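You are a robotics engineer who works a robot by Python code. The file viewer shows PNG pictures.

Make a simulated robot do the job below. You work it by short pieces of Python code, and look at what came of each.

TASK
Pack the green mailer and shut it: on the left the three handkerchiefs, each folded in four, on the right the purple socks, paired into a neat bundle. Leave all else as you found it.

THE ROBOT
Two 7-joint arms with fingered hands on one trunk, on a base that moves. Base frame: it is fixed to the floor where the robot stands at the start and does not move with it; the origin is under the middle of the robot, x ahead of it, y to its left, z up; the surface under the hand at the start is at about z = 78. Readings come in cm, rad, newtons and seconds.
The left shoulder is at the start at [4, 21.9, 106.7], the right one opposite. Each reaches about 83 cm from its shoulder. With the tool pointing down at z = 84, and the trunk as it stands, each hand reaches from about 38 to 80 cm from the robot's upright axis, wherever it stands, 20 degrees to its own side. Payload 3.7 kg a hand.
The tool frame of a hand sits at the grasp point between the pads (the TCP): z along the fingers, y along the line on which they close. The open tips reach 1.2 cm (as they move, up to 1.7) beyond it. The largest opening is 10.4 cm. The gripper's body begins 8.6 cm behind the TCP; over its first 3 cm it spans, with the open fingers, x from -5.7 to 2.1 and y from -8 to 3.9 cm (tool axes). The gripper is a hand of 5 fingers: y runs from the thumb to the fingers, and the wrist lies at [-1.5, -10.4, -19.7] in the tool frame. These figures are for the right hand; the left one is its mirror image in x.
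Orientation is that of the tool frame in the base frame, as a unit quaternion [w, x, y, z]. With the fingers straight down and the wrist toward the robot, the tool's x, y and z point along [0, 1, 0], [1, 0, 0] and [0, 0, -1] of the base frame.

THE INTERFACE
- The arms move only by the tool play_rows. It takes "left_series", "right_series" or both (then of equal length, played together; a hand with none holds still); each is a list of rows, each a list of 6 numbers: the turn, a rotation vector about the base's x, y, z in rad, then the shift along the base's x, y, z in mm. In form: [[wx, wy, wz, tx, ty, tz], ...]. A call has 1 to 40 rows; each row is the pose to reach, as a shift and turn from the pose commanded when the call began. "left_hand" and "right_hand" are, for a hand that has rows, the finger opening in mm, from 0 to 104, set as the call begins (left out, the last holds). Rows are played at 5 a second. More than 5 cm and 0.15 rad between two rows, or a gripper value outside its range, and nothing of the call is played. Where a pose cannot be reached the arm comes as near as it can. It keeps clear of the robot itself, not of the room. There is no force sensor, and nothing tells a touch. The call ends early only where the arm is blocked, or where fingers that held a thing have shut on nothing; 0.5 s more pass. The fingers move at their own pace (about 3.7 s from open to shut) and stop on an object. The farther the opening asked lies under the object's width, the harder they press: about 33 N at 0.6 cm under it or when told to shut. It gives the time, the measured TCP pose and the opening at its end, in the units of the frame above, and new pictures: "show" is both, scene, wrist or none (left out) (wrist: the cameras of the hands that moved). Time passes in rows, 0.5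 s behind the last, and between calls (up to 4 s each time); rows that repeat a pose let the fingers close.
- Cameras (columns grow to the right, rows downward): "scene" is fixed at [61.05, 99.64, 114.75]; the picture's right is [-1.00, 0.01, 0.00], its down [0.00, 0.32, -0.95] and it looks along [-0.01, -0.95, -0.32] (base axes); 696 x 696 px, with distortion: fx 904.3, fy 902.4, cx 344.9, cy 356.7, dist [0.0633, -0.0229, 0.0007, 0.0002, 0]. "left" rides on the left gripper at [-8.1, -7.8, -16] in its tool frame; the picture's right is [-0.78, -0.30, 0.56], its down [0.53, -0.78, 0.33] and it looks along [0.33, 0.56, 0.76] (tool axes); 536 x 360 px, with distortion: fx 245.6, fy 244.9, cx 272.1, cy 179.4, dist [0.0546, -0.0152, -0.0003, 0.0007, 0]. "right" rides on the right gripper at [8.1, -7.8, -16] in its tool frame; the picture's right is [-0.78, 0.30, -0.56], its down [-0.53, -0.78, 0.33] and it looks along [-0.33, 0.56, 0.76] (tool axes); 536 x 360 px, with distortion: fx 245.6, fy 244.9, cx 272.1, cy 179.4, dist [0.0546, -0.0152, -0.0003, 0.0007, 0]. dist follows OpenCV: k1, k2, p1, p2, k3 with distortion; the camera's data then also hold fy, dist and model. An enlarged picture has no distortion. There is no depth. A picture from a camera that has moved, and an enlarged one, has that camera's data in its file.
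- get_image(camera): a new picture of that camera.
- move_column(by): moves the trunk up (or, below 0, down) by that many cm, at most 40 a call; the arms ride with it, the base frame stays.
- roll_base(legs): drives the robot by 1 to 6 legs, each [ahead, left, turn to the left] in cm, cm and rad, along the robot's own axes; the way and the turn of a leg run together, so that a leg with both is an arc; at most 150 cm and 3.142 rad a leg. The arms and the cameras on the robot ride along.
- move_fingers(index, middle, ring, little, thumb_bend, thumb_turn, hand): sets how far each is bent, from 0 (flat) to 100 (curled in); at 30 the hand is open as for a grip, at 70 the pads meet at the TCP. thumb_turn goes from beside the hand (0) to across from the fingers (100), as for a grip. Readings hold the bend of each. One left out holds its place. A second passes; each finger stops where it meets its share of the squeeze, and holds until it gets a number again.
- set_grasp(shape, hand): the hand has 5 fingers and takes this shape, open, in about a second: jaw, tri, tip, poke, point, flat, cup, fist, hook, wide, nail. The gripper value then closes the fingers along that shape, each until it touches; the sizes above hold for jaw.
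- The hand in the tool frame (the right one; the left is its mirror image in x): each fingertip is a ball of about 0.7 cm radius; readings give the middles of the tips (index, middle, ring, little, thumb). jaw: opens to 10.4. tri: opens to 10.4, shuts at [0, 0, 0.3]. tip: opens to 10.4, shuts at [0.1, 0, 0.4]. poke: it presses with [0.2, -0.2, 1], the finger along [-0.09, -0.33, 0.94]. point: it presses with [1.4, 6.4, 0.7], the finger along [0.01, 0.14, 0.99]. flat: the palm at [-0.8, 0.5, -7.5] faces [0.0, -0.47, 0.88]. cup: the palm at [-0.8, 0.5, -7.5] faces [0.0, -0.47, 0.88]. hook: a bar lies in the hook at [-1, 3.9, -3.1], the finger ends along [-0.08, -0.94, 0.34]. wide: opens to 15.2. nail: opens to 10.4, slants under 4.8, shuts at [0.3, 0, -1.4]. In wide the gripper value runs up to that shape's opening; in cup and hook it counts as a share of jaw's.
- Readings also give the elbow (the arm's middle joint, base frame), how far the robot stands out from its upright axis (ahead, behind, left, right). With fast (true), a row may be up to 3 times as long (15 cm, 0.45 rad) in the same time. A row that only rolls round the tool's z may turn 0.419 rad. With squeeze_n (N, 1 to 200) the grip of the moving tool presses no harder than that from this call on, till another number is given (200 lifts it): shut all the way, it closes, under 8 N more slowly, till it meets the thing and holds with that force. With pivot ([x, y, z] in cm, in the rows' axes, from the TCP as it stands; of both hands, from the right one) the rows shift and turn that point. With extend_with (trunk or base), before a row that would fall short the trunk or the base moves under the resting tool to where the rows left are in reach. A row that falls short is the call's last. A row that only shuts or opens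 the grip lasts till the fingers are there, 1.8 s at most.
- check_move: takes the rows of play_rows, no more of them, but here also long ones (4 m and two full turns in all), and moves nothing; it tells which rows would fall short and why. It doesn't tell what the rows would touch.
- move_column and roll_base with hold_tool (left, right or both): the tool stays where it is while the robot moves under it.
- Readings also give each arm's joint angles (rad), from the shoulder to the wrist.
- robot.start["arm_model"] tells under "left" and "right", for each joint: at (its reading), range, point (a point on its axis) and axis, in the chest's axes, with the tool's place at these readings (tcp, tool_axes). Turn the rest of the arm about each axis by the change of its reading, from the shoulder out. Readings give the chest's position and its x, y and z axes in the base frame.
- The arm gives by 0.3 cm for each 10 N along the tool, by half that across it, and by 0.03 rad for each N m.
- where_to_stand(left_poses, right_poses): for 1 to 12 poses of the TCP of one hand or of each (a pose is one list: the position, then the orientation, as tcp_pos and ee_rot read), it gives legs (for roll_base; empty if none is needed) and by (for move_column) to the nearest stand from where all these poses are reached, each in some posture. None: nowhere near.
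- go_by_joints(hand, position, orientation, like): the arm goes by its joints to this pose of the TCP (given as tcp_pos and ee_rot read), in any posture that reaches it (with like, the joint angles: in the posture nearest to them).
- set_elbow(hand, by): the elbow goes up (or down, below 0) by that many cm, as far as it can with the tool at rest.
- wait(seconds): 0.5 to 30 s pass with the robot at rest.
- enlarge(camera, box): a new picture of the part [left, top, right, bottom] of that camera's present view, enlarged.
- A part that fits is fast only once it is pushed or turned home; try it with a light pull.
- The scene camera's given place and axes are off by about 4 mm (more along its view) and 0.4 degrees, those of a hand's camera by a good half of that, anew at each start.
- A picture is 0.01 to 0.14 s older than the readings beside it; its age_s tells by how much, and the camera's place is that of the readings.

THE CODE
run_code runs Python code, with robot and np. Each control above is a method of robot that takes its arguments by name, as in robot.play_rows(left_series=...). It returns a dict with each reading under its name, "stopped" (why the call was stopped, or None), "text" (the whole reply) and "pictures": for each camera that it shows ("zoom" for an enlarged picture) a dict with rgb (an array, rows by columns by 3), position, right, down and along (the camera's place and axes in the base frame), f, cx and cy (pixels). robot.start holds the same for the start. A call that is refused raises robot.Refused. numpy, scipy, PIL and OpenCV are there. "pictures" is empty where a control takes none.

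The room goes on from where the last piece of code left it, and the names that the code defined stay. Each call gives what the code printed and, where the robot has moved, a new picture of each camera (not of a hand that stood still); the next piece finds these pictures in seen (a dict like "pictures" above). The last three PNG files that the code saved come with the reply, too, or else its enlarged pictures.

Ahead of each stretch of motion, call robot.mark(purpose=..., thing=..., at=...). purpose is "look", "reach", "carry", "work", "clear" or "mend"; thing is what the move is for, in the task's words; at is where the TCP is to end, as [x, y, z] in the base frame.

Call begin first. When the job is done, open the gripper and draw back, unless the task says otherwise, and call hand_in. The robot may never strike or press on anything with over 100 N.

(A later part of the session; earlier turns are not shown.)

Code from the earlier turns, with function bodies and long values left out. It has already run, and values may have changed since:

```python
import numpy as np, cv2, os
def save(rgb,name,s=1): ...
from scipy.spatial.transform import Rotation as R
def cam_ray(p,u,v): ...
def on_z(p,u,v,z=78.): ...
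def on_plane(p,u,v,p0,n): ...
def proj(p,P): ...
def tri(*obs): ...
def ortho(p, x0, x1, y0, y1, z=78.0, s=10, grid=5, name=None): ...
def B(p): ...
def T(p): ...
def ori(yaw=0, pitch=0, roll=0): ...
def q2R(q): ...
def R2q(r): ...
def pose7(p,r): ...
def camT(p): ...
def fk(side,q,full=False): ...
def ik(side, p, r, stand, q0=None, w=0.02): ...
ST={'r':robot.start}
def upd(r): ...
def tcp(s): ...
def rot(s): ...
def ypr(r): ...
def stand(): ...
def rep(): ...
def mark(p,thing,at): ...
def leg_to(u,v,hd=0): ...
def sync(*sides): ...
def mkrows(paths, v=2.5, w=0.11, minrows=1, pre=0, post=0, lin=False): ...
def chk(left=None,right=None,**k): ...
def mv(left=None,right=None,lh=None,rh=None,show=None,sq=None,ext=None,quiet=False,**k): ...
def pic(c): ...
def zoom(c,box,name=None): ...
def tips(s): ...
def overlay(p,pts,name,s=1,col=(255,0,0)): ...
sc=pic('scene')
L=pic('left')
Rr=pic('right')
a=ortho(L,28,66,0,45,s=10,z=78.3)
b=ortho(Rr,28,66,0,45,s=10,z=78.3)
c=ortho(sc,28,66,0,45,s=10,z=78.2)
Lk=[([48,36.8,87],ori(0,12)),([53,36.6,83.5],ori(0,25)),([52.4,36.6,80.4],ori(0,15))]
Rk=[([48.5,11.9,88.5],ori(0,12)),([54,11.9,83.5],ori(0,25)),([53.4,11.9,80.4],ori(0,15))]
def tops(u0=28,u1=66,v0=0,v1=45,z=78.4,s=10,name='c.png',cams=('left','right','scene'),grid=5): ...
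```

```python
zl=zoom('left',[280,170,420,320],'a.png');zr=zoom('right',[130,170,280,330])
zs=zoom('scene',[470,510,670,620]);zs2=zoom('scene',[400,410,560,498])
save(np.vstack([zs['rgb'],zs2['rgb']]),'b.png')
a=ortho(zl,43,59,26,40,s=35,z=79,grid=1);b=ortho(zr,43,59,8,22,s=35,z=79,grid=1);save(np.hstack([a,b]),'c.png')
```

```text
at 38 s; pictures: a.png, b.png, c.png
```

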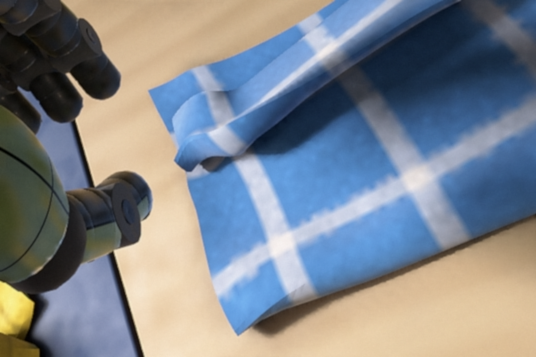

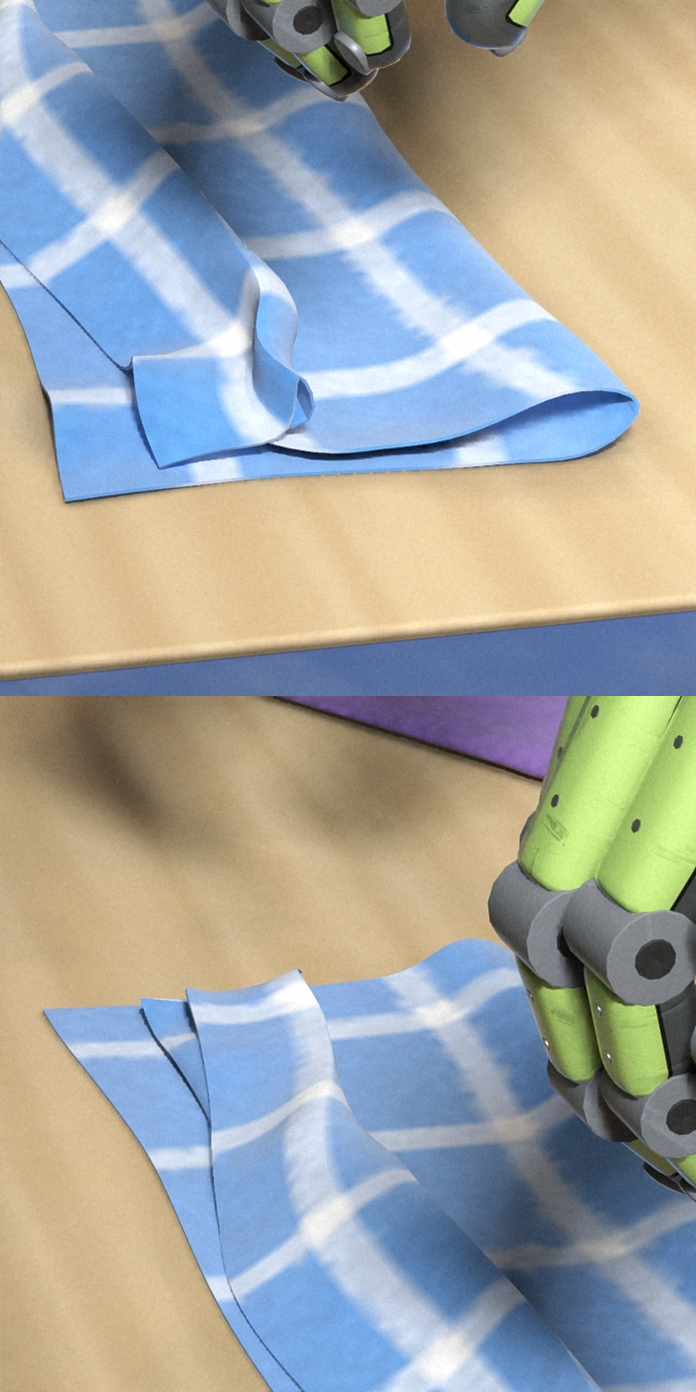

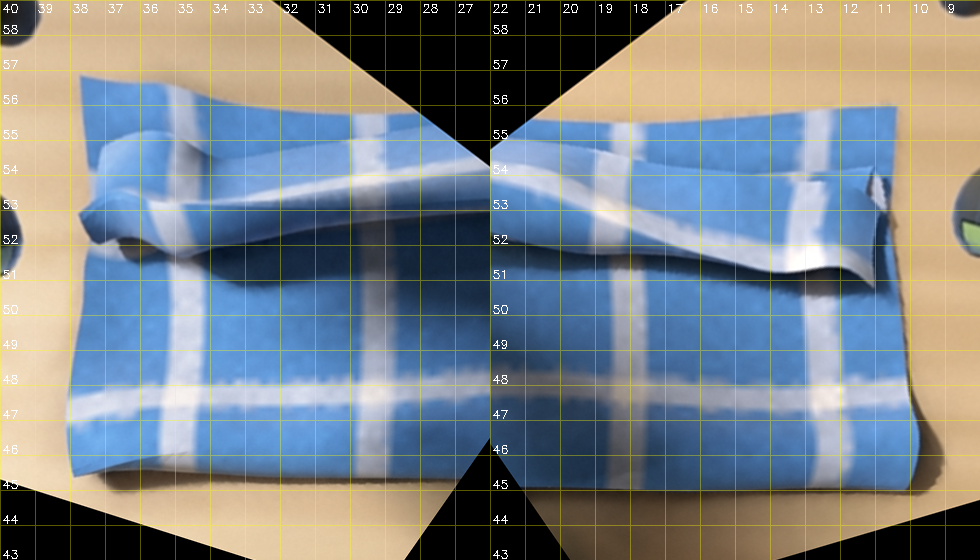

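```python
mark('mend','blue handkerchief',[52.4,36.2,79.7])
r=mv([([52.5,36.2,79.7],ori(0,0))],[([52.0,12.2,79.6],ori(0,0))],v=2.2,quiet=True)
r=mv([(None,None)],[(None,None)],lh=0,rh=0,sq=10)
z=zoom('scene',[400,340,696,636],'a.png')
mark('mend','blue handkerchief',[42,36.8,89])
r=mv([([49.5,36.5,85.5],None),([45.5,36.8,89.3],None),([42,36.8,88.8],None)],[([49,12,85.5],None),([45.3,11.8,89.8],None),([42,11.8,89.5],None)],v=2.0)
z=zoom('scene',[400,300,696,620],'b.png'); tops();
```

```text
t 40.9 stopped None stand [ -3.8  21.5  -0.5 106.6]
left [52.36 36.26 79.86] ypr [-0.2  0.3  0.2] gap 0.0 elbow [23. 59. 92.] q [ 0.97  0.59 -0.97  1.74  0.6  -1.45  0.89]
right [51.88 12.19 79.74] ypr [-0.1  0.   0.2] gap 0.0 elbow [ 28. -15. 103.] q [ 1.43  0.54 -1.6   1.7  -2.33  1.25 -1.85]
t 43.6 stopped None stand [ -3.8  21.5  -0.5 106.5]
left [41.87 36.85 88.95] ypr [-0.1 -0.1  0.1] gap 0.0 elbow [23. 63. 95.] q [ 1.04  0.71 -0.86  2.19  0.78 -1.81  1.06]
right [41.83 11.8  89.62] ypr [0.1 0.  0.2] gap 0.0 elbow [ 26. -19. 107.] q [ 1.6   0.66 -1.5   2.13 -2.15  1.56 -1.69]
at 46 s; pictures: scene, right, left, a.png, b.png, c.png
```

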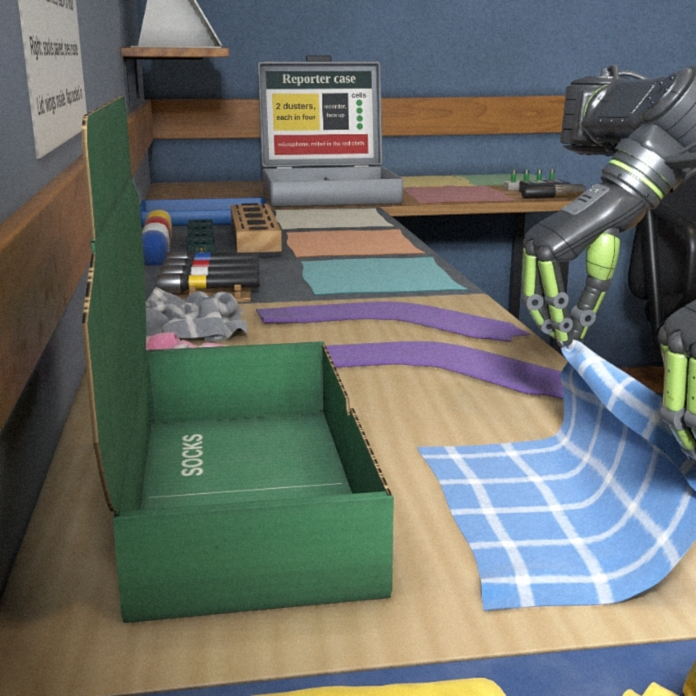

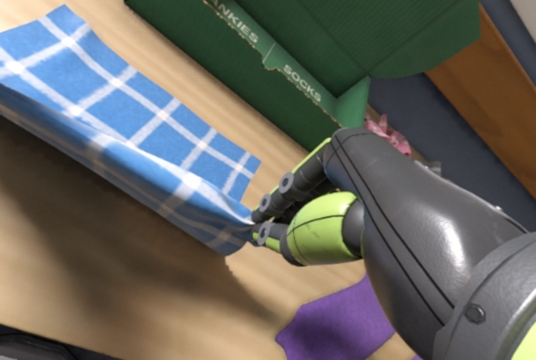

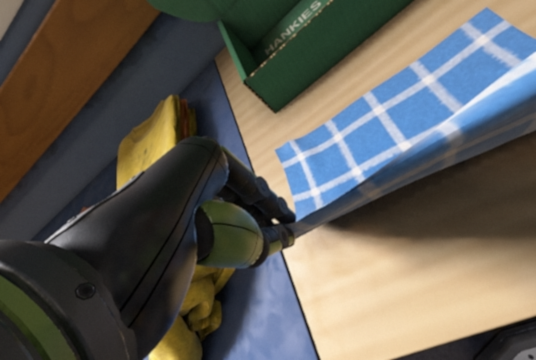

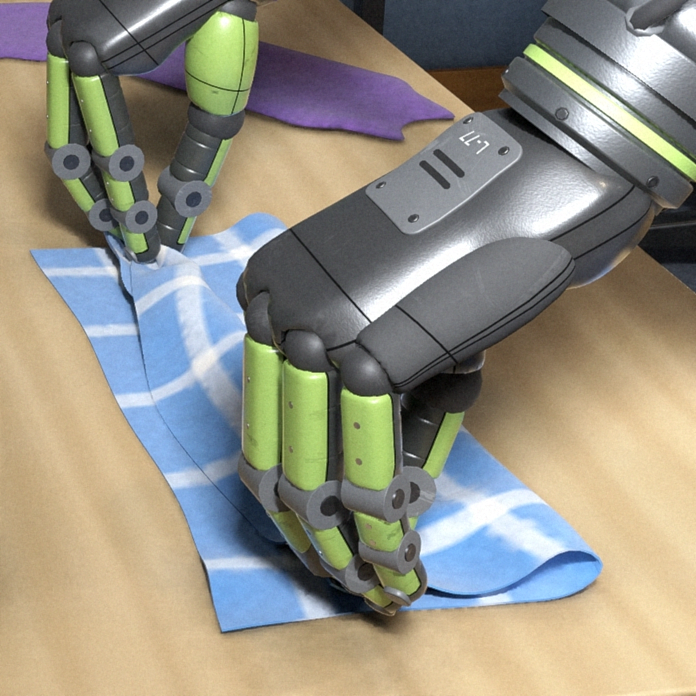

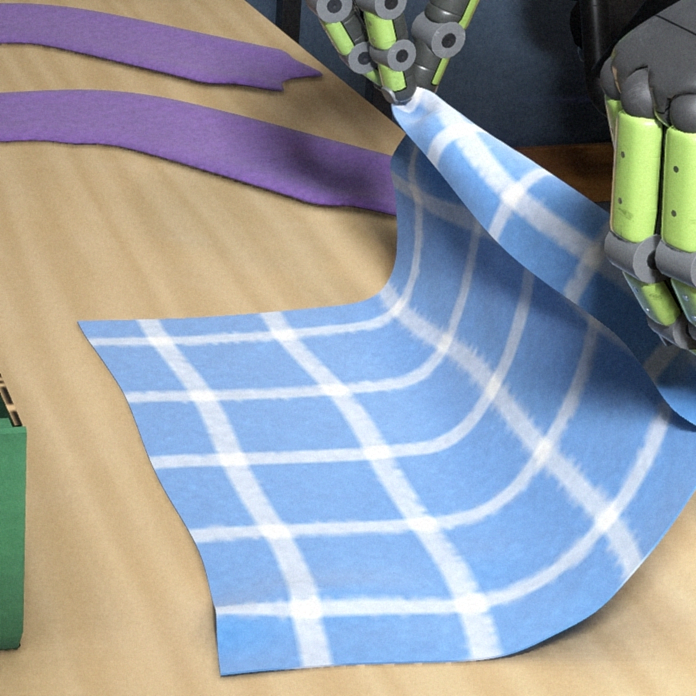

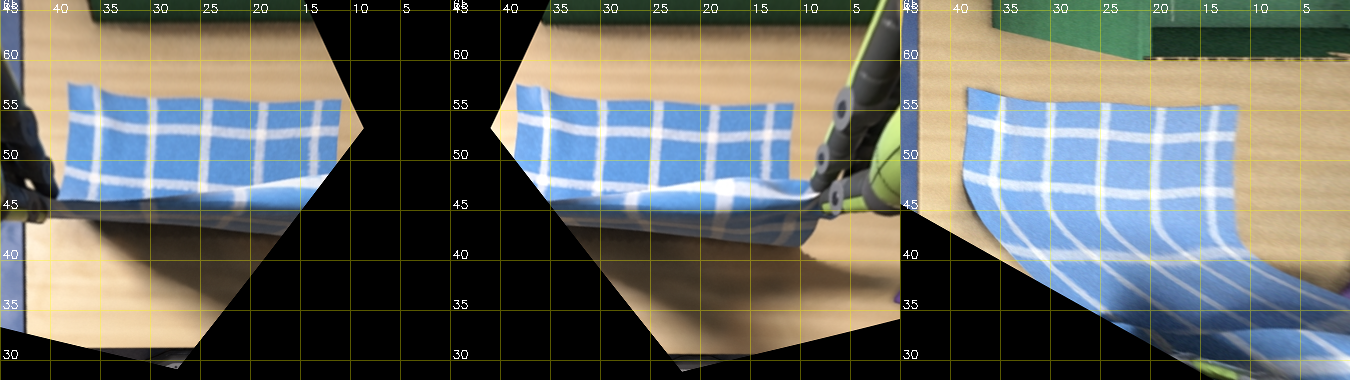

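```python
mark('work','blue handkerchief',[52.7,37,79.4])
Lk=[([47.8,37,82.9],ori(0,22)),([49.2,37,80.3],ori(0,15)),([51.4,37,79.8],ori(0,0)),([51.5,37,79.35],None)]
Rk=[([48.3,12,82.9],ori(0,22)),([49.6,12,80.3],ori(0,15)),([51.8,12,79.7],ori(0,0)),([51.9,12,79.25],None)]
r=mv(Lk,Rk,v=1.8)
z=zoom('scene',[400,340,696,636],'a.png')
r=mv([([52.7,37,79.35],None)],[([53.1,12,79.25],None)],lh=28,rh=28,minrows=5,quiet=True)
mark('clear','blue handkerchief',[50,36,88])
r=mv([([52.5,37,82],None),([50,36,88],ori(-8,0))],[([53,12,82],None),([51,12,88],ori(8,0))],v=2.5)
z=zoom('scene',[400,340,696,636],'b.png'); tops();
```

```text
t 48.5 stopped None stand [ -3.8  21.5  -0.5 106.7]
left [51.42 37.1  79.73] ypr [ 0.1  0.1 -0.1] gap 0.0 elbow [23. 61. 93.] q [ 0.96  0.64 -0.98  1.78  0.61 -1.44  0.91]
right [51.78 12.01 79.61] ypr [-0.1  0.1  0.1] gap 0.0 elbow [ 28. -16. 103.] q [ 1.45  0.55 -1.64  1.7  -2.32  1.23 -1.83]
t 52.4 stopped None stand [ -3.8  21.5  -0.5 106.6]
left [49.91 36.07 88.15] ypr [-7.7  0.1 -0.1] gap 2.88 elbow [24. 61. 96.] q [ 1.11  0.65 -0.92  1.87  0.81 -1.56  0.8 ]
right [50.92 12.04 88.11] ypr [ 8.1  0.2 -0. ] gap 2.64 elbow [ 27. -17. 107.] q [ 1.6   0.61 -1.56  1.78 -2.12  1.27 -2.03]
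at 52 s; pictures: scene, right, left, a.png, b.png, c.png
```

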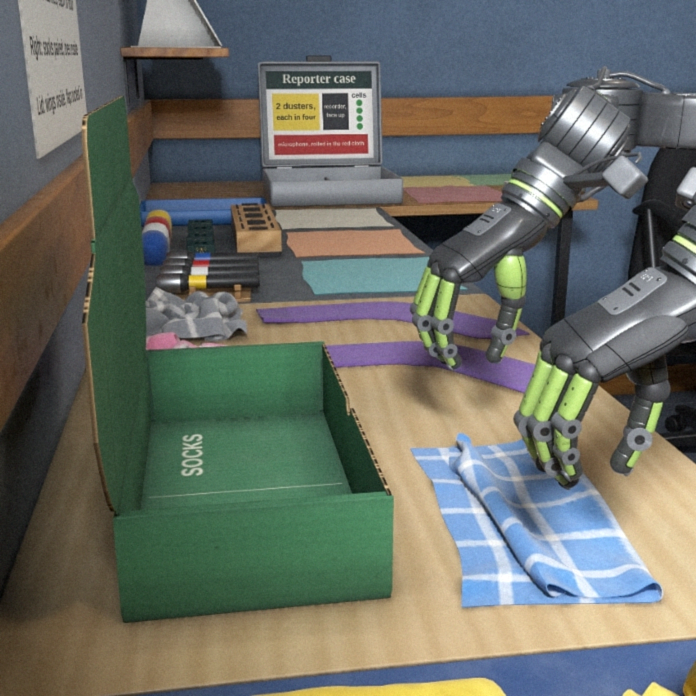

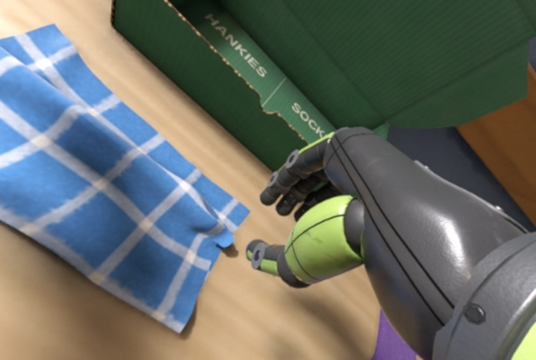

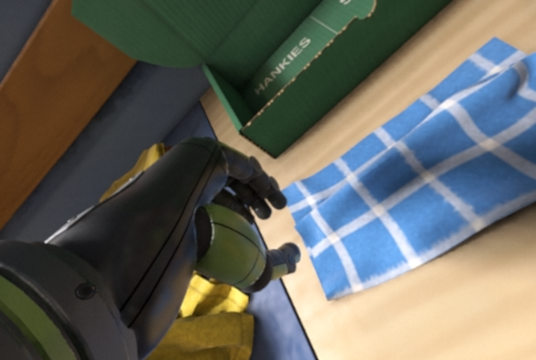

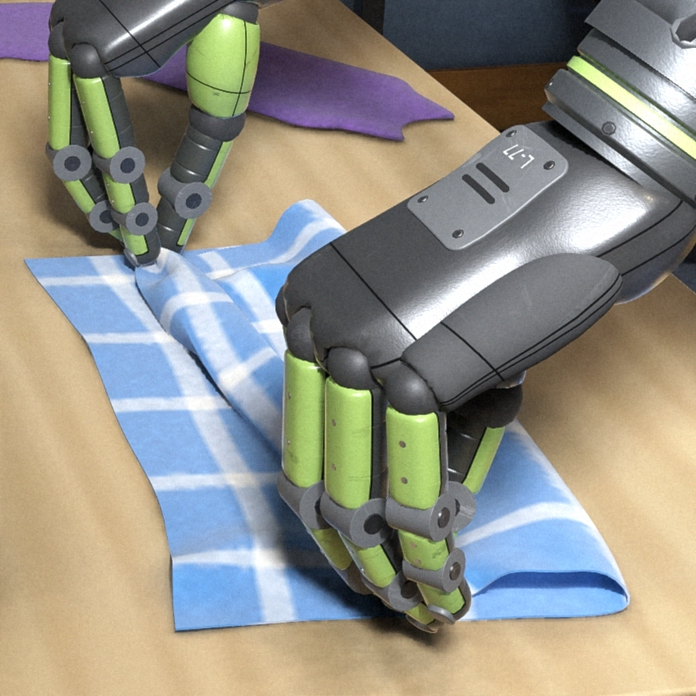

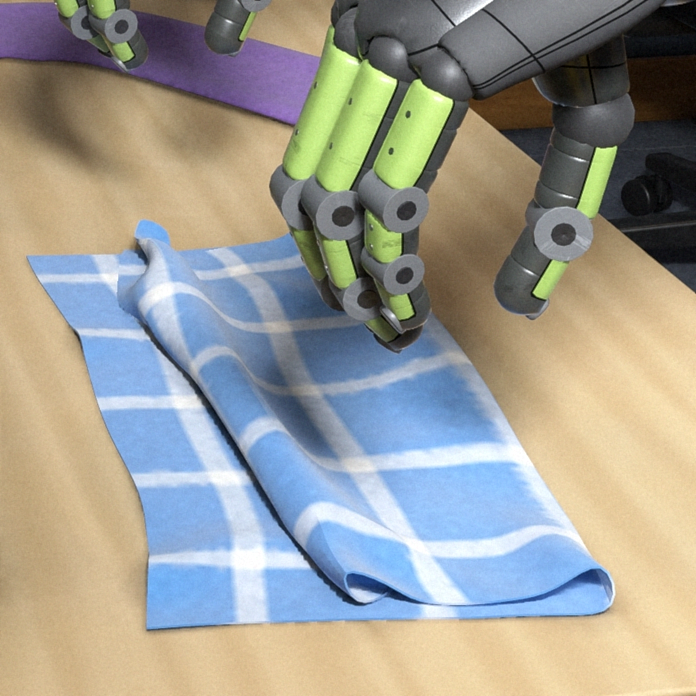

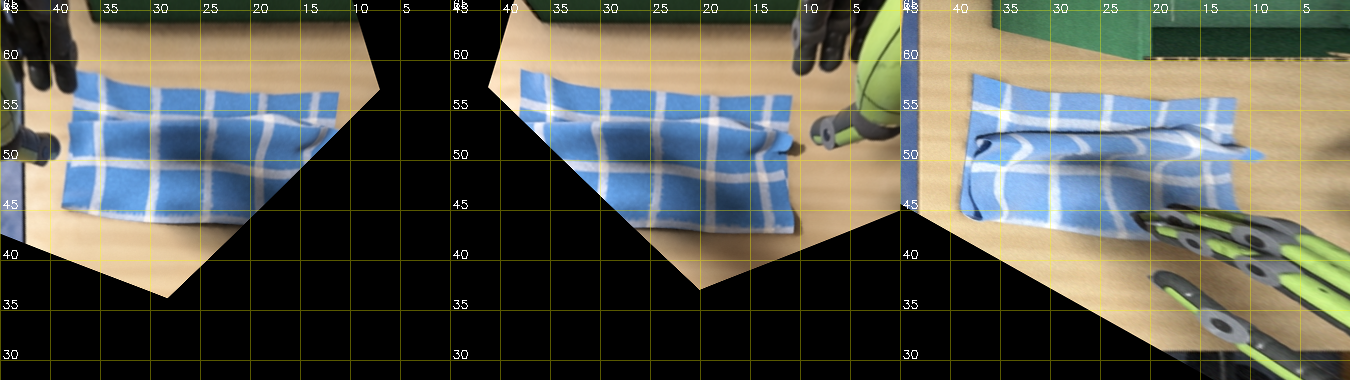

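```python
zl=zoom('left',[250,150,390,290]);zr=zoom('right',[150,160,290,300]); zr2=zoom('right',[0,0,140,120]); zl2=zoom('left',[420,10,536,130])
a=ortho(zr2,46,62,28,42,s=35,z=78.2,grid=1);b=ortho(zr,46,62,7,21,s=35,z=78.2,grid=1);c=ortho(zl,46,62,28,42,s=35,z=78.2,grid=1);save(np.hstack([a,c,b]),'c.png')
st=stand()
for yaw in(60,75,90):
  for side,p in [('left',[58,36.4,79.2]),('right',[56,12.4,79.2]),('left',[56,36.4,107]),('right',[56,12.4,107]),('left',[42,36.4,91]),('right',[42,12.4,91])]:
    q,e,el=ik(side,p,ori(yaw if side=='right' else -yaw),st,q0=ST['r'][side+'_joint angles']); print(yaw,side,p,q.round(2),round(e,2),el.round(0))
```

```text
60 left [58, 36.4, 79.2] [ 1.06  0.44 -0.75  1.07  1.28 -1.29 -0.69] 0.0 [27. 55. 94.]
60 right [56, 12.4, 79.2] [ 1.83  0.44 -2.28  1.5  -1.57  0.32 -2.95] 4.7 [ 28. -13. 113.]
60 left [56, 36.4, 107] [ 1.57  0.37 -0.66  0.99  1.34 -1.74 -0.49] 0.0 [ 30.  53. 108.]
60 right [56, 12.4, 107] [ 1.85  0.54 -1.4   1.45 -1.57  1.2  -2.95] 7.33 [ 27. -16. 115.]
60 left [42, 36.4, 91] [ 1.01  0.79 -0.68  1.93  1.42 -1.48 -0.13] 0.0 [21. 65. 96.]
60 right [42, 12.4, 91] [ 1.77  0.8  -1.69  1.96 -1.57  0.91 -2.95] 1.33 [ 23. -22. 111.]
75 left [58, 36.4, 79.2] [ 1.12  0.35 -0.69  0.86  1.33 -1.43 -1.05] 0.0 [28. 52. 95.]
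75 right [56, 12.4, 79.2] [ 1.94  0.36 -2.52  1.57 -1.66  0.05 -2.95] 7.68 [ 28. -11. 116.]
75 left [56, 36.4, 107] [ 1.63  0.29 -0.61  0.76  1.37 -1.83 -0.82] 0.0 [ 31.  51. 110.]
75 right [56, 12.4, 107] [ 1.91  0.59 -1.51  1.57 -1.57  1.07 -2.95] 11.71 [ 26. -17. 116.]
75 left [42, 36.4, 91] [ 1.    0.71 -0.61  1.81  1.53 -1.59 -0.43] 0.0 [22. 63. 95.]
75 right [42, 12.4, 91] [ 2.09  0.72 -2.1   2.05 -1.57  0.61 -2.95] 5.41 [ 22. -21. 118.]
90 left [58, 36.4, 79.2] [ 1.23  0.23 -0.65  0.53  1.32 -1.57 -1.43] 0.0 [30. 49. 98.]
90 right [56, 12.4, 79.2] [ 1.71  0.29 -2.52  0.91 -2.81 -0.91 -1.92] 5.85 [ 30.  -9. 109.]
90 left [56, 36.4, 107] [ 1.76  0.16 -0.58  0.35  1.32 -1.93 -1.23] 0.0 [ 31.  47. 114.]
90 right [56, 12.4, 107] [ 2.24  0.59 -2.03  1.76 -1.57  0.6  -2.95] 15.93 [ 22. -17. 123.]
90 left [42, 36.4, 91] [ 1.01  0.63 -0.58  1.69  1.6  -1.73 -0.69] 0.0 [24. 61. 94.]
90 right [42, 12.4, 91] [ 2.36  0.53 -2.52  2.12 -1.69  0.16 -2.95] 8.63 [ 21. -16. 125.]
at 52 s; pictures: c.png
```

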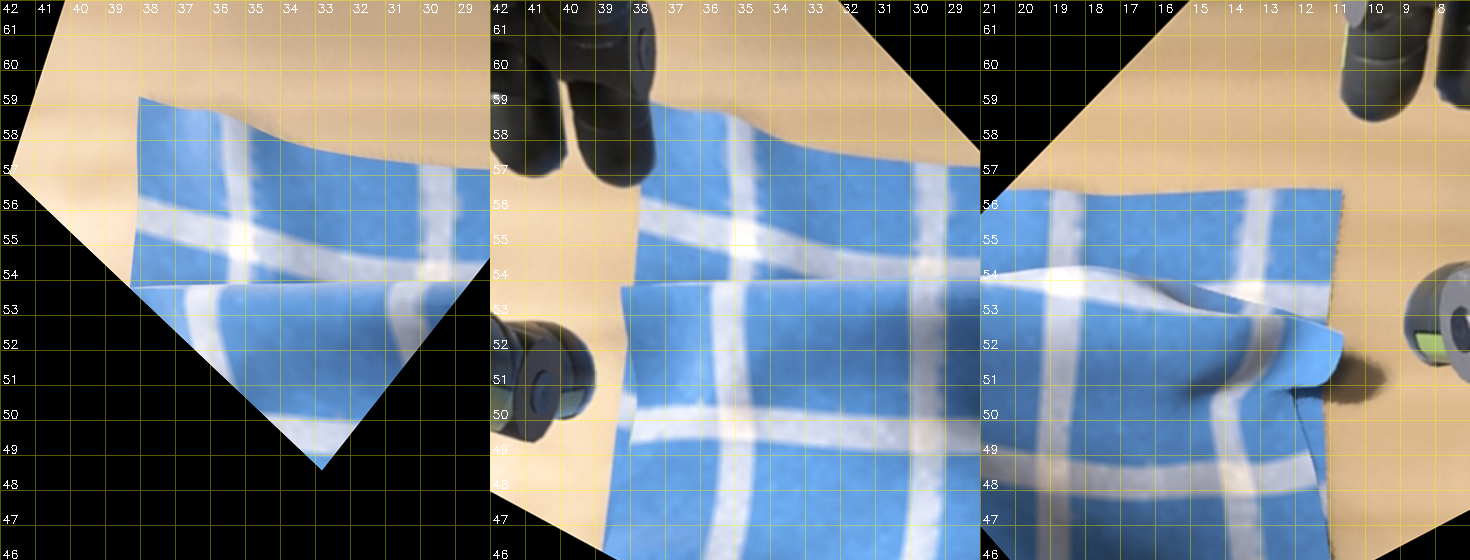

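```python
HP=np.array([[0,0,1],[0.6,5.5,-3.5],[-5.5,4,-4],[0,-4,-3],[8.1,-7.8,-16],[-1.5,-10.4,-19.7],[-3,3,-9]],float)
def world(side,q,st=None):
    st=st or stand(); Rc=R.from_euler('z',st[2],degrees=True); o=np.array([st[0],st[1],st[3]])
    P,O,pts,_=fk(side,q,True); hp=HP*([1,1,1] if side=='right' else [-1,1,1])
    return Rc.apply(P+hp@O.T)+o, Rc.apply(pts)+o
q0=np.array(ST['r']['right_joint angles'])
for tgt,yaw in(([55,11,86],70),([54,9,90],70),([52,5,95],60)):
    q1,e,el=ik('right',tgt,ori(yaw),stand(),q0=[1.1,0.5,-0.75,1.1,1.3,-1.4,-0.8]); print(tgt,q1.round(2),e.round(2),el.round(0))
    for t in np.linspace(0,1,9):
        h,pts=world('right',q0+(q1-q0)*t); print('  ',round(t,2),'tip',h[0].round(0),'cam',h[4].round(0),'min z',h[:,2].min().round(0),'el',pts[3].round(0))
```

```text
[55, 11, 86] [ 1.16  0.37 -0.76  1.18  1.33 -1.45 -0.66] 0.0 [ 28. -11.  96.]
   0.0 tip [51. 12. 87.] cam [ 42.  19. 104.] min z 87.0 el [ 27. -17. 107.]
   0.12 tip [47. 24. 92.] cam [ 44.  19. 111.] min z 91.0 el [ 27. -17. 106.]
   0.25 tip [ 47.  31. 104.] cam [ 48.  15. 116.] min z 98.0 el [ 28. -16. 105.]
   0.38 tip [ 53.  29. 116.] cam [ 54.   9. 116.] min z 107.0 el [ 28. -15. 103.]
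   0.5 tip [ 62.  21. 121.] cam [ 57.   4. 111.] min z 110.0 el [ 28. -14. 102.]
   0.62 tip [ 71.  11. 115.] cam [ 56.   2. 103.] min z 103.0 el [ 28. -13. 100.]
   0.75 tip [ 72.   5. 102.] cam [52.  4. 98.] min z 98.0 el [ 28. -13.  99.]
   0.88 tip [66.  6. 90.] cam [48.  6. 98.] min z 90.0 el [ 28. -12.  97.]
   1.0 tip [55. 11. 85.] cam [ 45.   6. 102.] min z 85.0 el [ 28. -11.  96.]
[54, 9, 90] [ 1.2   0.43 -0.73  1.24  1.37 -1.53 -0.62] 0.0 [ 28. -13.  97.]
   0.0 tip [51. 12. 87.] cam [ 42.  19. 104.] min z 87.0 el [ 27. -17. 107.]
   0.12 tip [47. 24. 92.] cam [ 43.  19. 112.] min z 92.0 el [ 27. -17. 106.]
   0.25 tip [ 47.  30. 105.] cam [ 48.  14. 117.] min z 99.0 el [ 28. -16. 105.]
   0.38 tip [ 52.  28. 118.] cam [ 53.   8. 118.] min z 109.0 el [ 28. -16. 104.]
   0.5 tip [ 62.  19. 123.] cam [ 56.   2. 112.] min z 112.0 el [ 28. -15. 103.]
   0.62 tip [ 70.   9. 118.] cam [ 56.   1. 105.] min z 105.0 el [ 28. -14. 101.]
   0.75 tip [ 72.   3. 105.] cam [ 52.   3. 101.] min z 101.0 el [ 28. -14. 100.]
   0.88 tip [65.  5. 93.] cam [ 47.   5. 102.] min z 93.0 el [ 28. -13.  99.]
   1.0 tip [54.  9. 89.] cam [ 44.   4. 106.] min z 89.0 el [ 28. -13.  97.]
[52, 5, 95] [ 1.23  0.55 -0.68  1.41  1.37 -1.59 -0.39] 0.0 [ 26. -16.  99.]
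   0.0 tip [51. 12. 87.] cam [ 42.  19. 104.] min z 87.0 el [ 27. -17. 107.]
   0.12 tip [46. 24. 93.] cam [ 43.  18. 112.] min z 92.0 el [ 27. -17. 106.]
   0.25 tip [ 46.  30. 106.] cam [ 47.  13. 118.] min z 100.0 el [ 27. -17. 105.]
   0.38 tip [ 51.  27. 120.] cam [ 52.   6. 118.] min z 110.0 el [ 27. -17. 104.]
   0.5 tip [ 60.  17. 126.] cam [ 55.   1. 114.] min z 113.0 el [ 27. -17. 103.]
   0.62 tip [ 68.   6. 121.] cam [ 53.  -0. 108.] min z 108.0 el [ 27. -17. 102.]
   0.75 tip [ 69.   1. 109.] cam [ 49.   2. 104.] min z 104.0 el [ 27. -17. 101.]
   0.88 tip [63.  2. 98.] cam [ 44.   3. 106.] min z 98.0 el [ 27. -17. 100.]
   1.0 tip [52.  5. 94.] cam [ 41.   2. 111.] min z 94.0 el [ 26. -16.  99.]
at 52 s; pictures: none, as the robot has not moved
```

```python
mark('mend','blue handkerchief',[52,6,96])
r=mv([([55,38,87],ori(-75))],[([45,-2,99],ori(25))],lh=19,rh=19,v=3,w=0.14)
q1,e,el=ik('right',[51,6,96],ori(70),stand(),q0=[1.1,0.5,-0.75,1.1,1.3,-1.4,-0.8]); print(q1,e)
p7=pose7([51,6,96],ori(70))
try:
    r=upd(robot.go_by_joints(hand='right',position=p7[:3],orientation=p7[3:],like=[float(a) for a in q1])); rep(); sync('right'); print(r['text'][-300:])
except robot.Refused as ex: print('refused',ex)
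```

```text
t 55.6 stopped None stand [ -3.8  21.5  -0.5 106.6]
left [54.9  38.15 87.12] ypr [-74.8  -0.   -0.1] gap 1.88 elbow [27. 58. 98.] q [ 1.22  0.54 -0.84  1.14  1.54 -1.48 -0.84]
right [44.92 -1.9  99.13] ypr [25.   0.2  0.1] gap 1.86 elbow [ 16. -28. 110.] q [ 1.75  1.08 -1.38  1.92 -1.64  1.27 -2.71]
[ 1.2634435   0.5227285  -0.68634472  1.36323159  1.46000337 -1.64530369
 -0.53542443] 1.1399100779538246e-05
t 61.7 stopped None stand [ -3.8  21.5  -0.5 106.6]
left [54.92 38.18 87.1 ] ypr [-74.8   0.1  -0.1] gap 1.88 elbow [27. 58. 98.] q [ 1.22  0.54 -0.84  1.15  1.54 -1.48 -0.84]
right [51.03  5.97 96.  ] ypr [69.9 -0.2  0.1] gap 1.86 elbow [ 27. -16. 100.] q [ 1.28  0.55 -0.72  1.38  1.49 -1.63 -0.52]
, -1.627, -0.52]
right_elbow: [29.0, -12.09, 100.1]
trunk travel left (down, up): [-30.4, 16.7]
robot x, y, heading: [-6.92, 20.68, 0.14]
stands out: [65.0, 40.0, 45.0, 45.0]
chest position: [-6.68, 20.57, 106.58]
chest axes: [[0.9897, 0.1434, -0.0028], [-0.1434, 0.9897, 0.0], [0.0027, 0.0004, 1.0]]
at 62 s; pictures: scene, right, left
```

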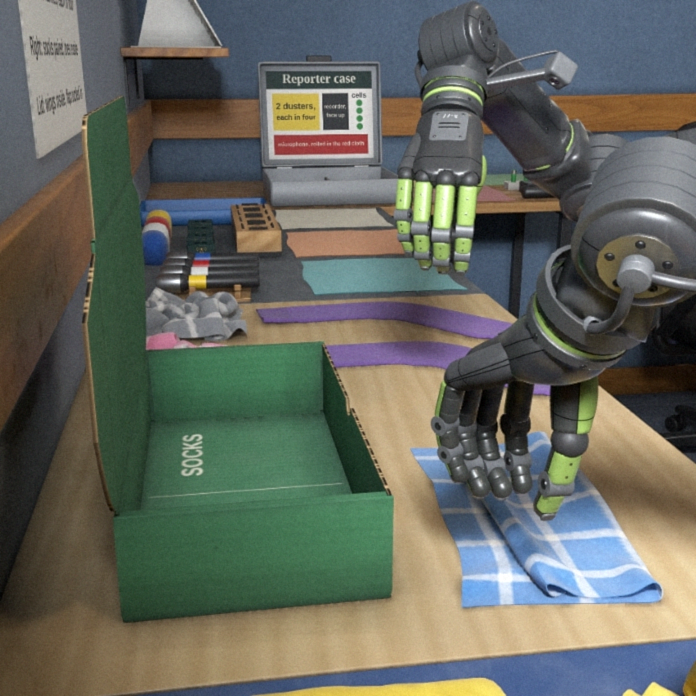

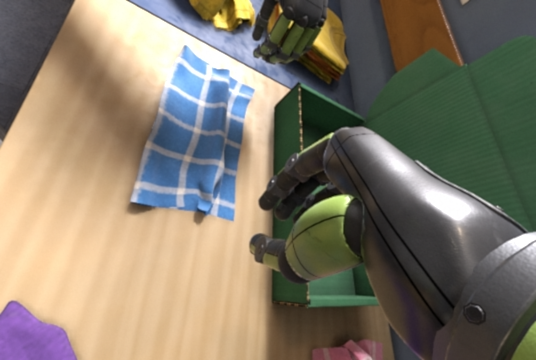

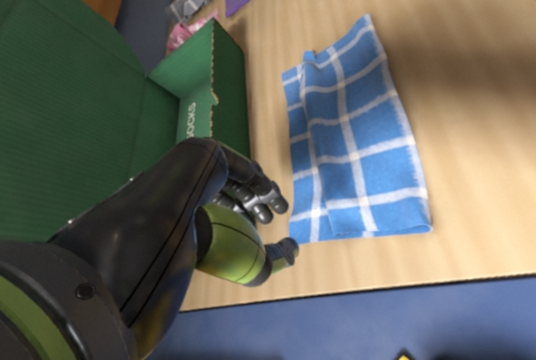

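```python
oL=ori(-85,3,10); oR=ori(85,3,-10)
Lk=[([58.0,36.7,82],oL)];Rk=[([55.8,12,82],oR)]
chk(Lk+[([58.2,36.7,79],oL),([52,36.7,92],oL),([56,36.7,108],ori(-70,10,20))],Rk+[([56,12,79],oR),([52,12,92],oR),([56,12,108],ori(70,10,-20))])
mark('mend','blue handkerchief',[58.2,36.7,79.2])
r=mv(Lk,Rk,v=2.5)
print(r['left_fingertips'],r['right_fingertips'])
zl=zoom('left',[220,150,360,290]);zr=zoom('right',[170,150,310,290])
a=ortho(zl,50,64,30,44,s=35,z=78.2,grid=1);b=ortho(zr,50,64,5,19,s=35,z=78.2,grid=1);save(np.hstack([a,b]),'c.png')
```

```text
22 rows: every row is in reach
left fingertips at the last pose, as now bent (base frame): [[50.3, 42.9, 107.8], [51.6, 43.8, 108.4], [52.8, 44.5, 109.2], [53.7, 45.1, 111.0], [49.1, 46.2, 107.5]]
right fingertips at the last pose, as now bent (base frame): [[53.5, 21.9, 107.7], [55.0, 21.6, 108.3], [56.5, 21.1, 109.2], [57.4, 20.8, 110.9], [53.4, 18.6, 107.4]]
t 64.5 stopped None stand [ -3.8  21.5  -0.5 106.6]
left [57.96 36.78 82.09] ypr [-84.9   3.    9.8] gap 1.88 elbow [27. 56. 96.] q [ 1.14  0.48 -0.82  1.03  1.52 -1.35 -1.18]
right [55.74 12.03 81.99] ypr [ 85.1   3.3 -10. ] gap 1.86 elbow [ 27. -12.  94.] q [ 1.08  0.39 -0.78  1.19  1.4  -1.34 -1.02]
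[[-0.57, 1.7, 0.43], [1.08, 1.52, 0.39], [2.66, 1.7, 0.08], [4.35, 1.91, -1.2], [-0.02, -1.72, 0.28]] [[0.62, 1.59, 0.42], [-1.05, 1.72, 0.38], [-2.82, 1.69, 0.1], [-4.25, 1.88, -1.24], [0.04, -1.76, 0.29]]
at 65 s; pictures: scene, right, left, c.png
```

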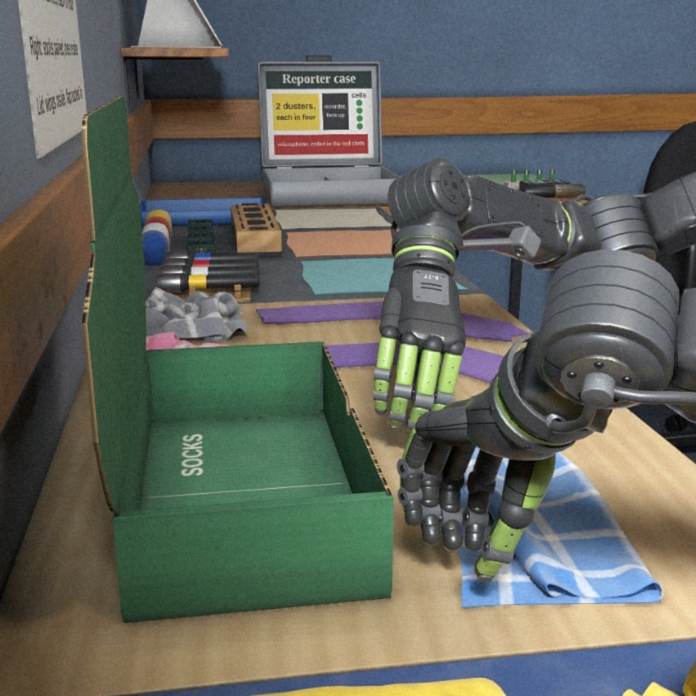

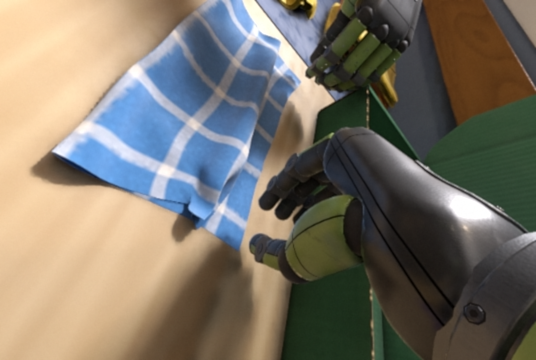

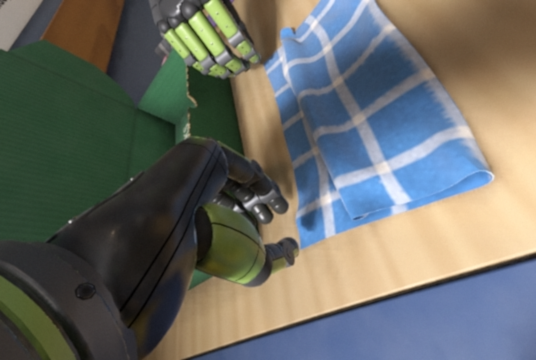

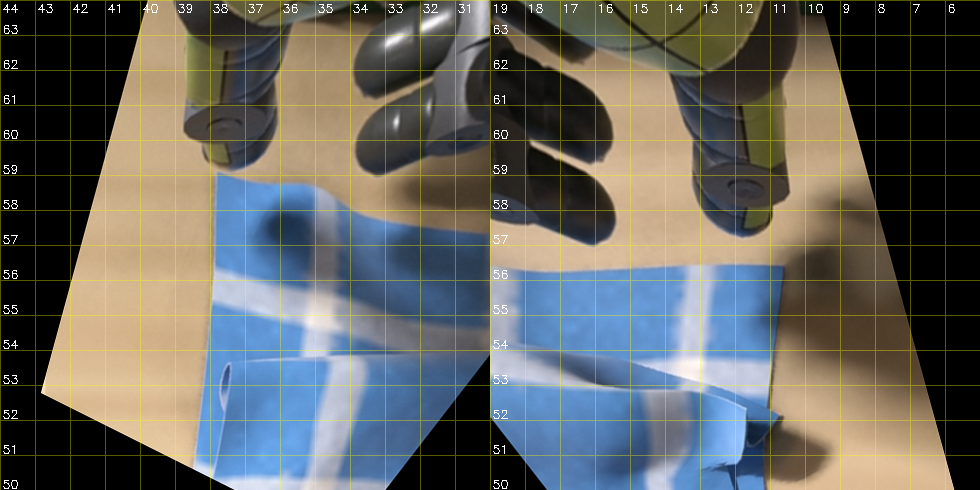

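```python
r=mv([([58.0,36.3,78.95],None)],[([55.8,12.15,78.95],None)],v=1.6)
print(tips('left').round(2),tips('right').round(2))
zl=zoom('left',[230,170,350,280]);zr=zoom('right',[190,170,310,280]); save(np.hstack([zl['rgb'],zr['rgb']]),'a.png')
r=mv([(None,None)],[(None,None)],lh=0,rh=0,sq=15)
zl=zoom('left',[230,170,350,280]);zr=zoom('right',[190,170,310,280]); save(np.hstack([zl['rgb'],zr['rgb']]),'b.png')
zoom('scene',[400,500,560,640],'c.png');
```

```text
t 65.4 stopped None stand [ -3.8  21.5  -0.5 106.6]
left [57.81 36.33 79.48] ypr [-84.9   3.   10. ] gap 1.92 elbow [27. 56. 95.] q [ 1.12  0.47 -0.86  1.01  1.53 -1.3  -1.22]
right [55.71 12.15 79.43] ypr [ 85.    3.3 -10.2] gap 1.88 elbow [ 27. -11.  93.] q [ 1.04  0.38 -0.79  1.16  1.38 -1.3  -1.06]
[[57.47 34.57 79.05]
 [59.07 34.91 79.37]
 [60.58 34.9  79.95]
 [62.02 34.9  81.52]
 [57.81 38.06 79.13]] [[55.31 13.81 79.  ]
 [56.95 13.78 79.34]
 [58.63 13.56 79.93]
 [59.81 13.56 81.51]
 [55.71 10.43 79.06]]
t 67.5 stopped None stand [ -3.8  21.5  -0.4 106.5]
left [57.9 36.3 79.4] ypr [-84.9   3.    9.9] gap 0.0 elbow [27. 56. 95.] q [ 1.12  0.46 -0.86  1.01  1.53 -1.3  -1.22]
right [55.9  12.25 79.36] ypr [ 85.    3.5 -10.2] gap 0.0 elbow [ 27. -11.  93.] q [ 1.04  0.38 -0.79  1.16  1.38 -1.3  -1.07]
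at 67 s; pictures: scene, right, left, a.png, b.png, c.png
```

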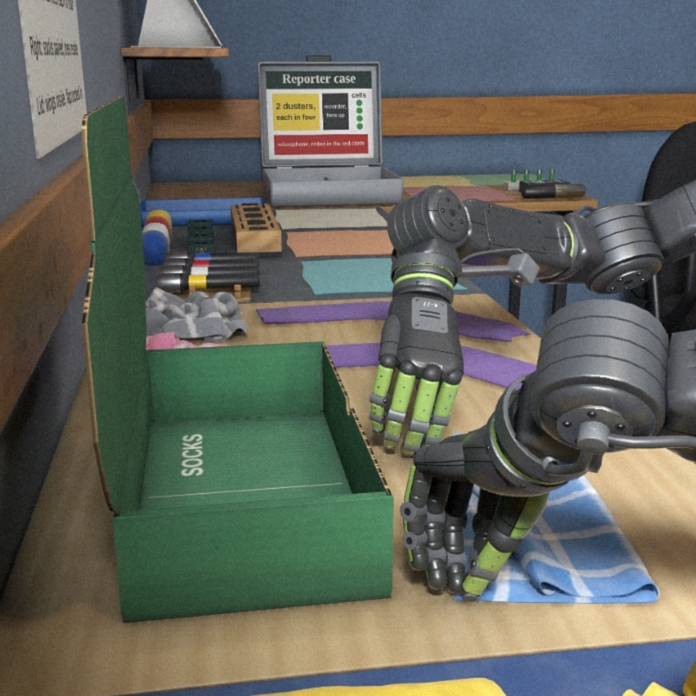

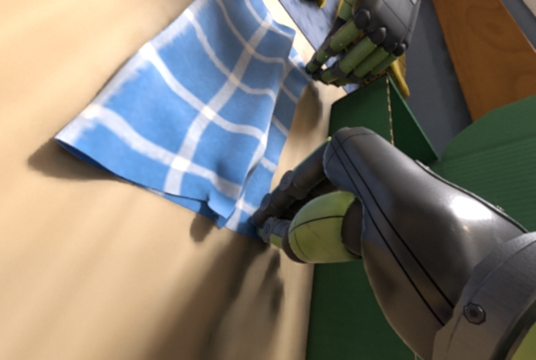

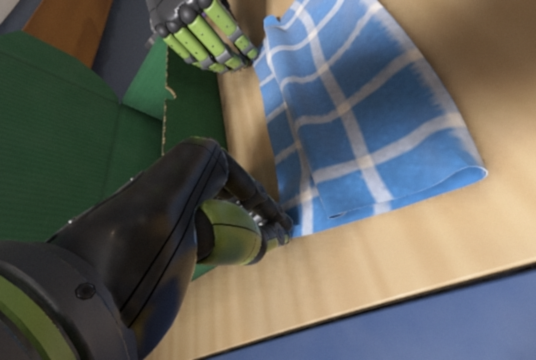

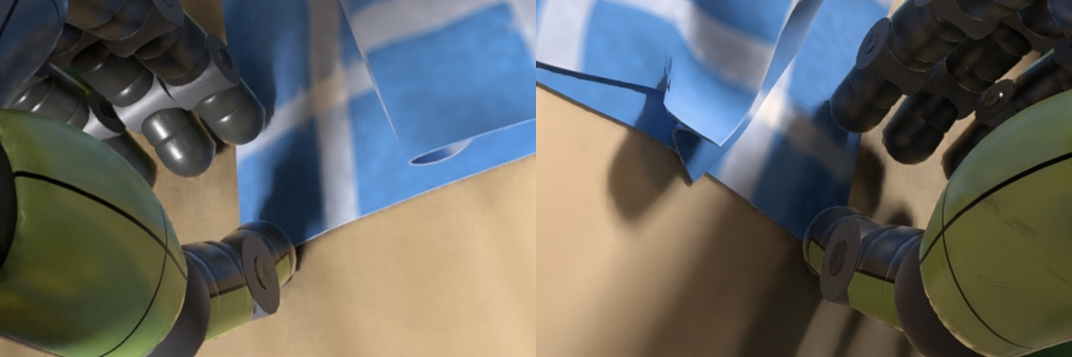

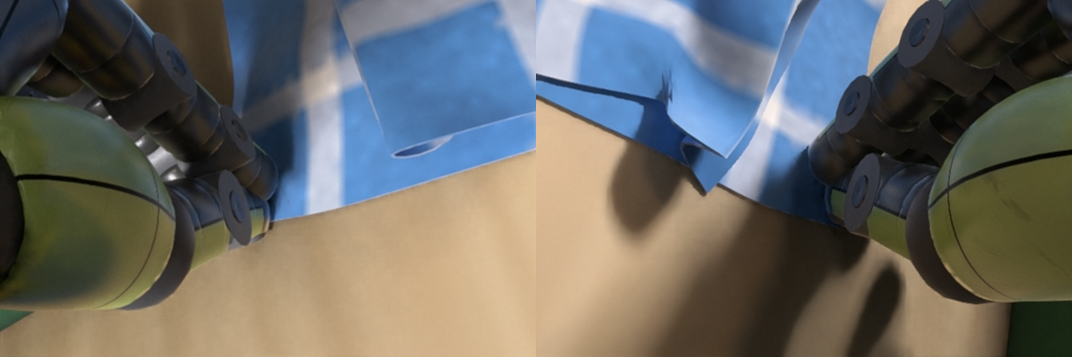

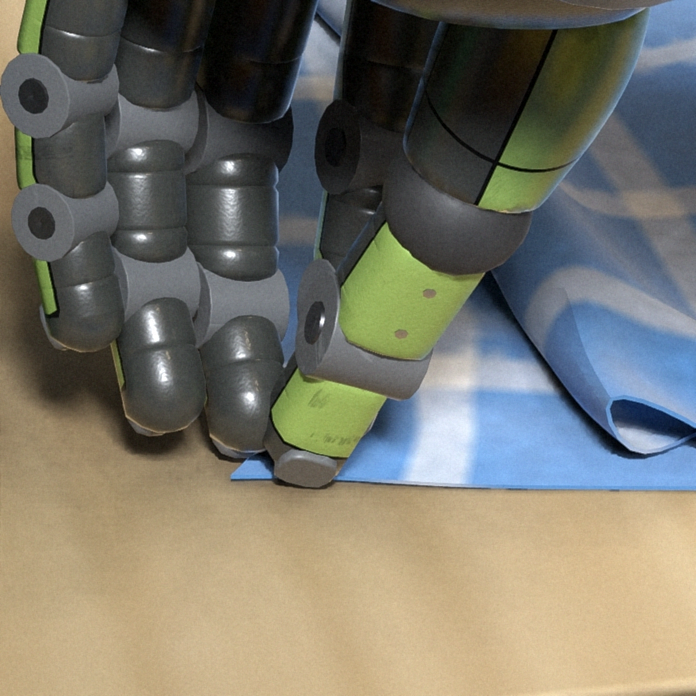

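```python
zl=zoom('left',[265,200,325,250],'a.png');zr=zoom('right',[230,200,290,250],'b.png')
zl=zoom('left',[235,30,295,90]);zr=zoom('right',[280,40,340,100]); save(np.hstack([zl['rgb'],zr['rgb']]),'c.png')
print(ST['r']['left_fingertips'],ST['r']['right_fingertips'],ST['r']['left_bend'],ST['r']['right_bend'])
```

```text
[[-0.36, 0.12, 0.21], [1.12, 0.11, 0.5], [2.64, 0.05, 0.07], [4.33, 0.18, -1.24], [0.28, -0.51, 0.33]] [[0.58, 0.11, 0.29], [-1.04, 0.18, 0.5], [-2.86, -0.01, 0.05], [-4.22, 0.11, -1.35], [-0.14, -0.48, 0.31]] [70.0, 71.0, 72.0, 72.0, 70.0, 100.0] [71.0, 71.0, 72.0, 72.0, 70.0, 100.0]
at 67 s; pictures: a.png, b.png, c.png
```

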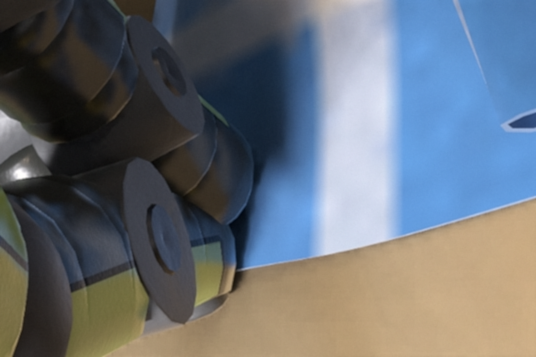

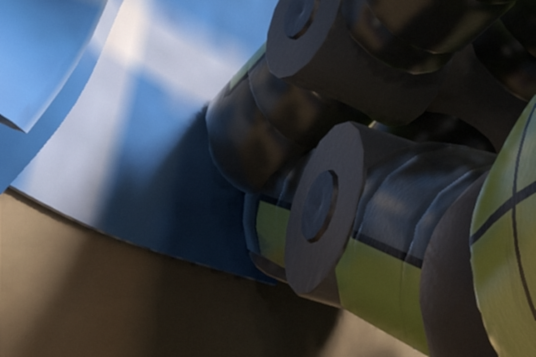

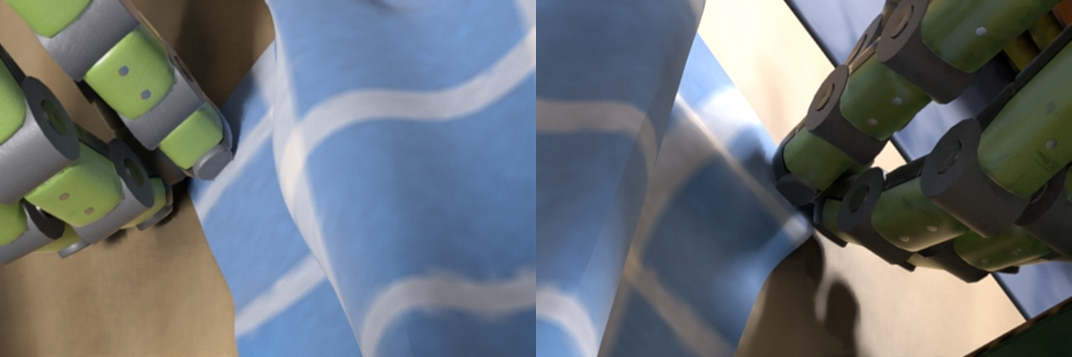

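```python
oL=ori(-85,-1,7); oR=ori(85,-1,-7)
mark('mend','blue handkerchief',[58.0,36,81])
r=mv([([58.0,36.0,81],oL)],[([55.8,12.5,81],oR)],lh=24,rh=24,v=1.0,minrows=3)
print(r['left_fingertips'],r['right_fingertips'])
zl=zoom('left',[220,150,360,290]);zr=zoom('right',[170,150,310,290])
a=ortho(zl,50,64,30,44,s=35,z=78.2,grid=1);b=ortho(zr,50,64,5,19,s=35,z=78.2,grid=1);save(np.hstack([a,b]),'c.png')
zoom('scene',[400,500,560,640],'b.png');
```

```text
t 68.6 stopped None stand [ -3.8  21.5  -0.5 106.5]
left [57.9  36.01 81.09] ypr [-84.8  -0.6   7.1] gap 2.46 elbow [28. 55. 97.] q [ 1.19  0.43 -0.89  0.97  1.5  -1.38 -1.16]
right [55.73 12.59 80.98] ypr [85.  -0.8 -7.2] gap 2.3 elbow [ 28. -10.  95.] q [ 1.12  0.34 -0.82  1.11  1.36 -1.38 -1.  ]
[[-0.57, 1.95, 0.31], [1.11, 1.9, 0.38], [2.61, 1.89, 0.01], [4.27, 2.2, -1.21], [0.0, -1.94, 0.31]] [[0.61, 1.87, 0.45], [-1.1, 1.81, 0.34], [-2.69, 1.86, 0.04], [-4.28, 2.16, -1.22], [0.03, -2.02, 0.36]]
at 69 s; pictures: scene, right, left, c.png, b.png
```

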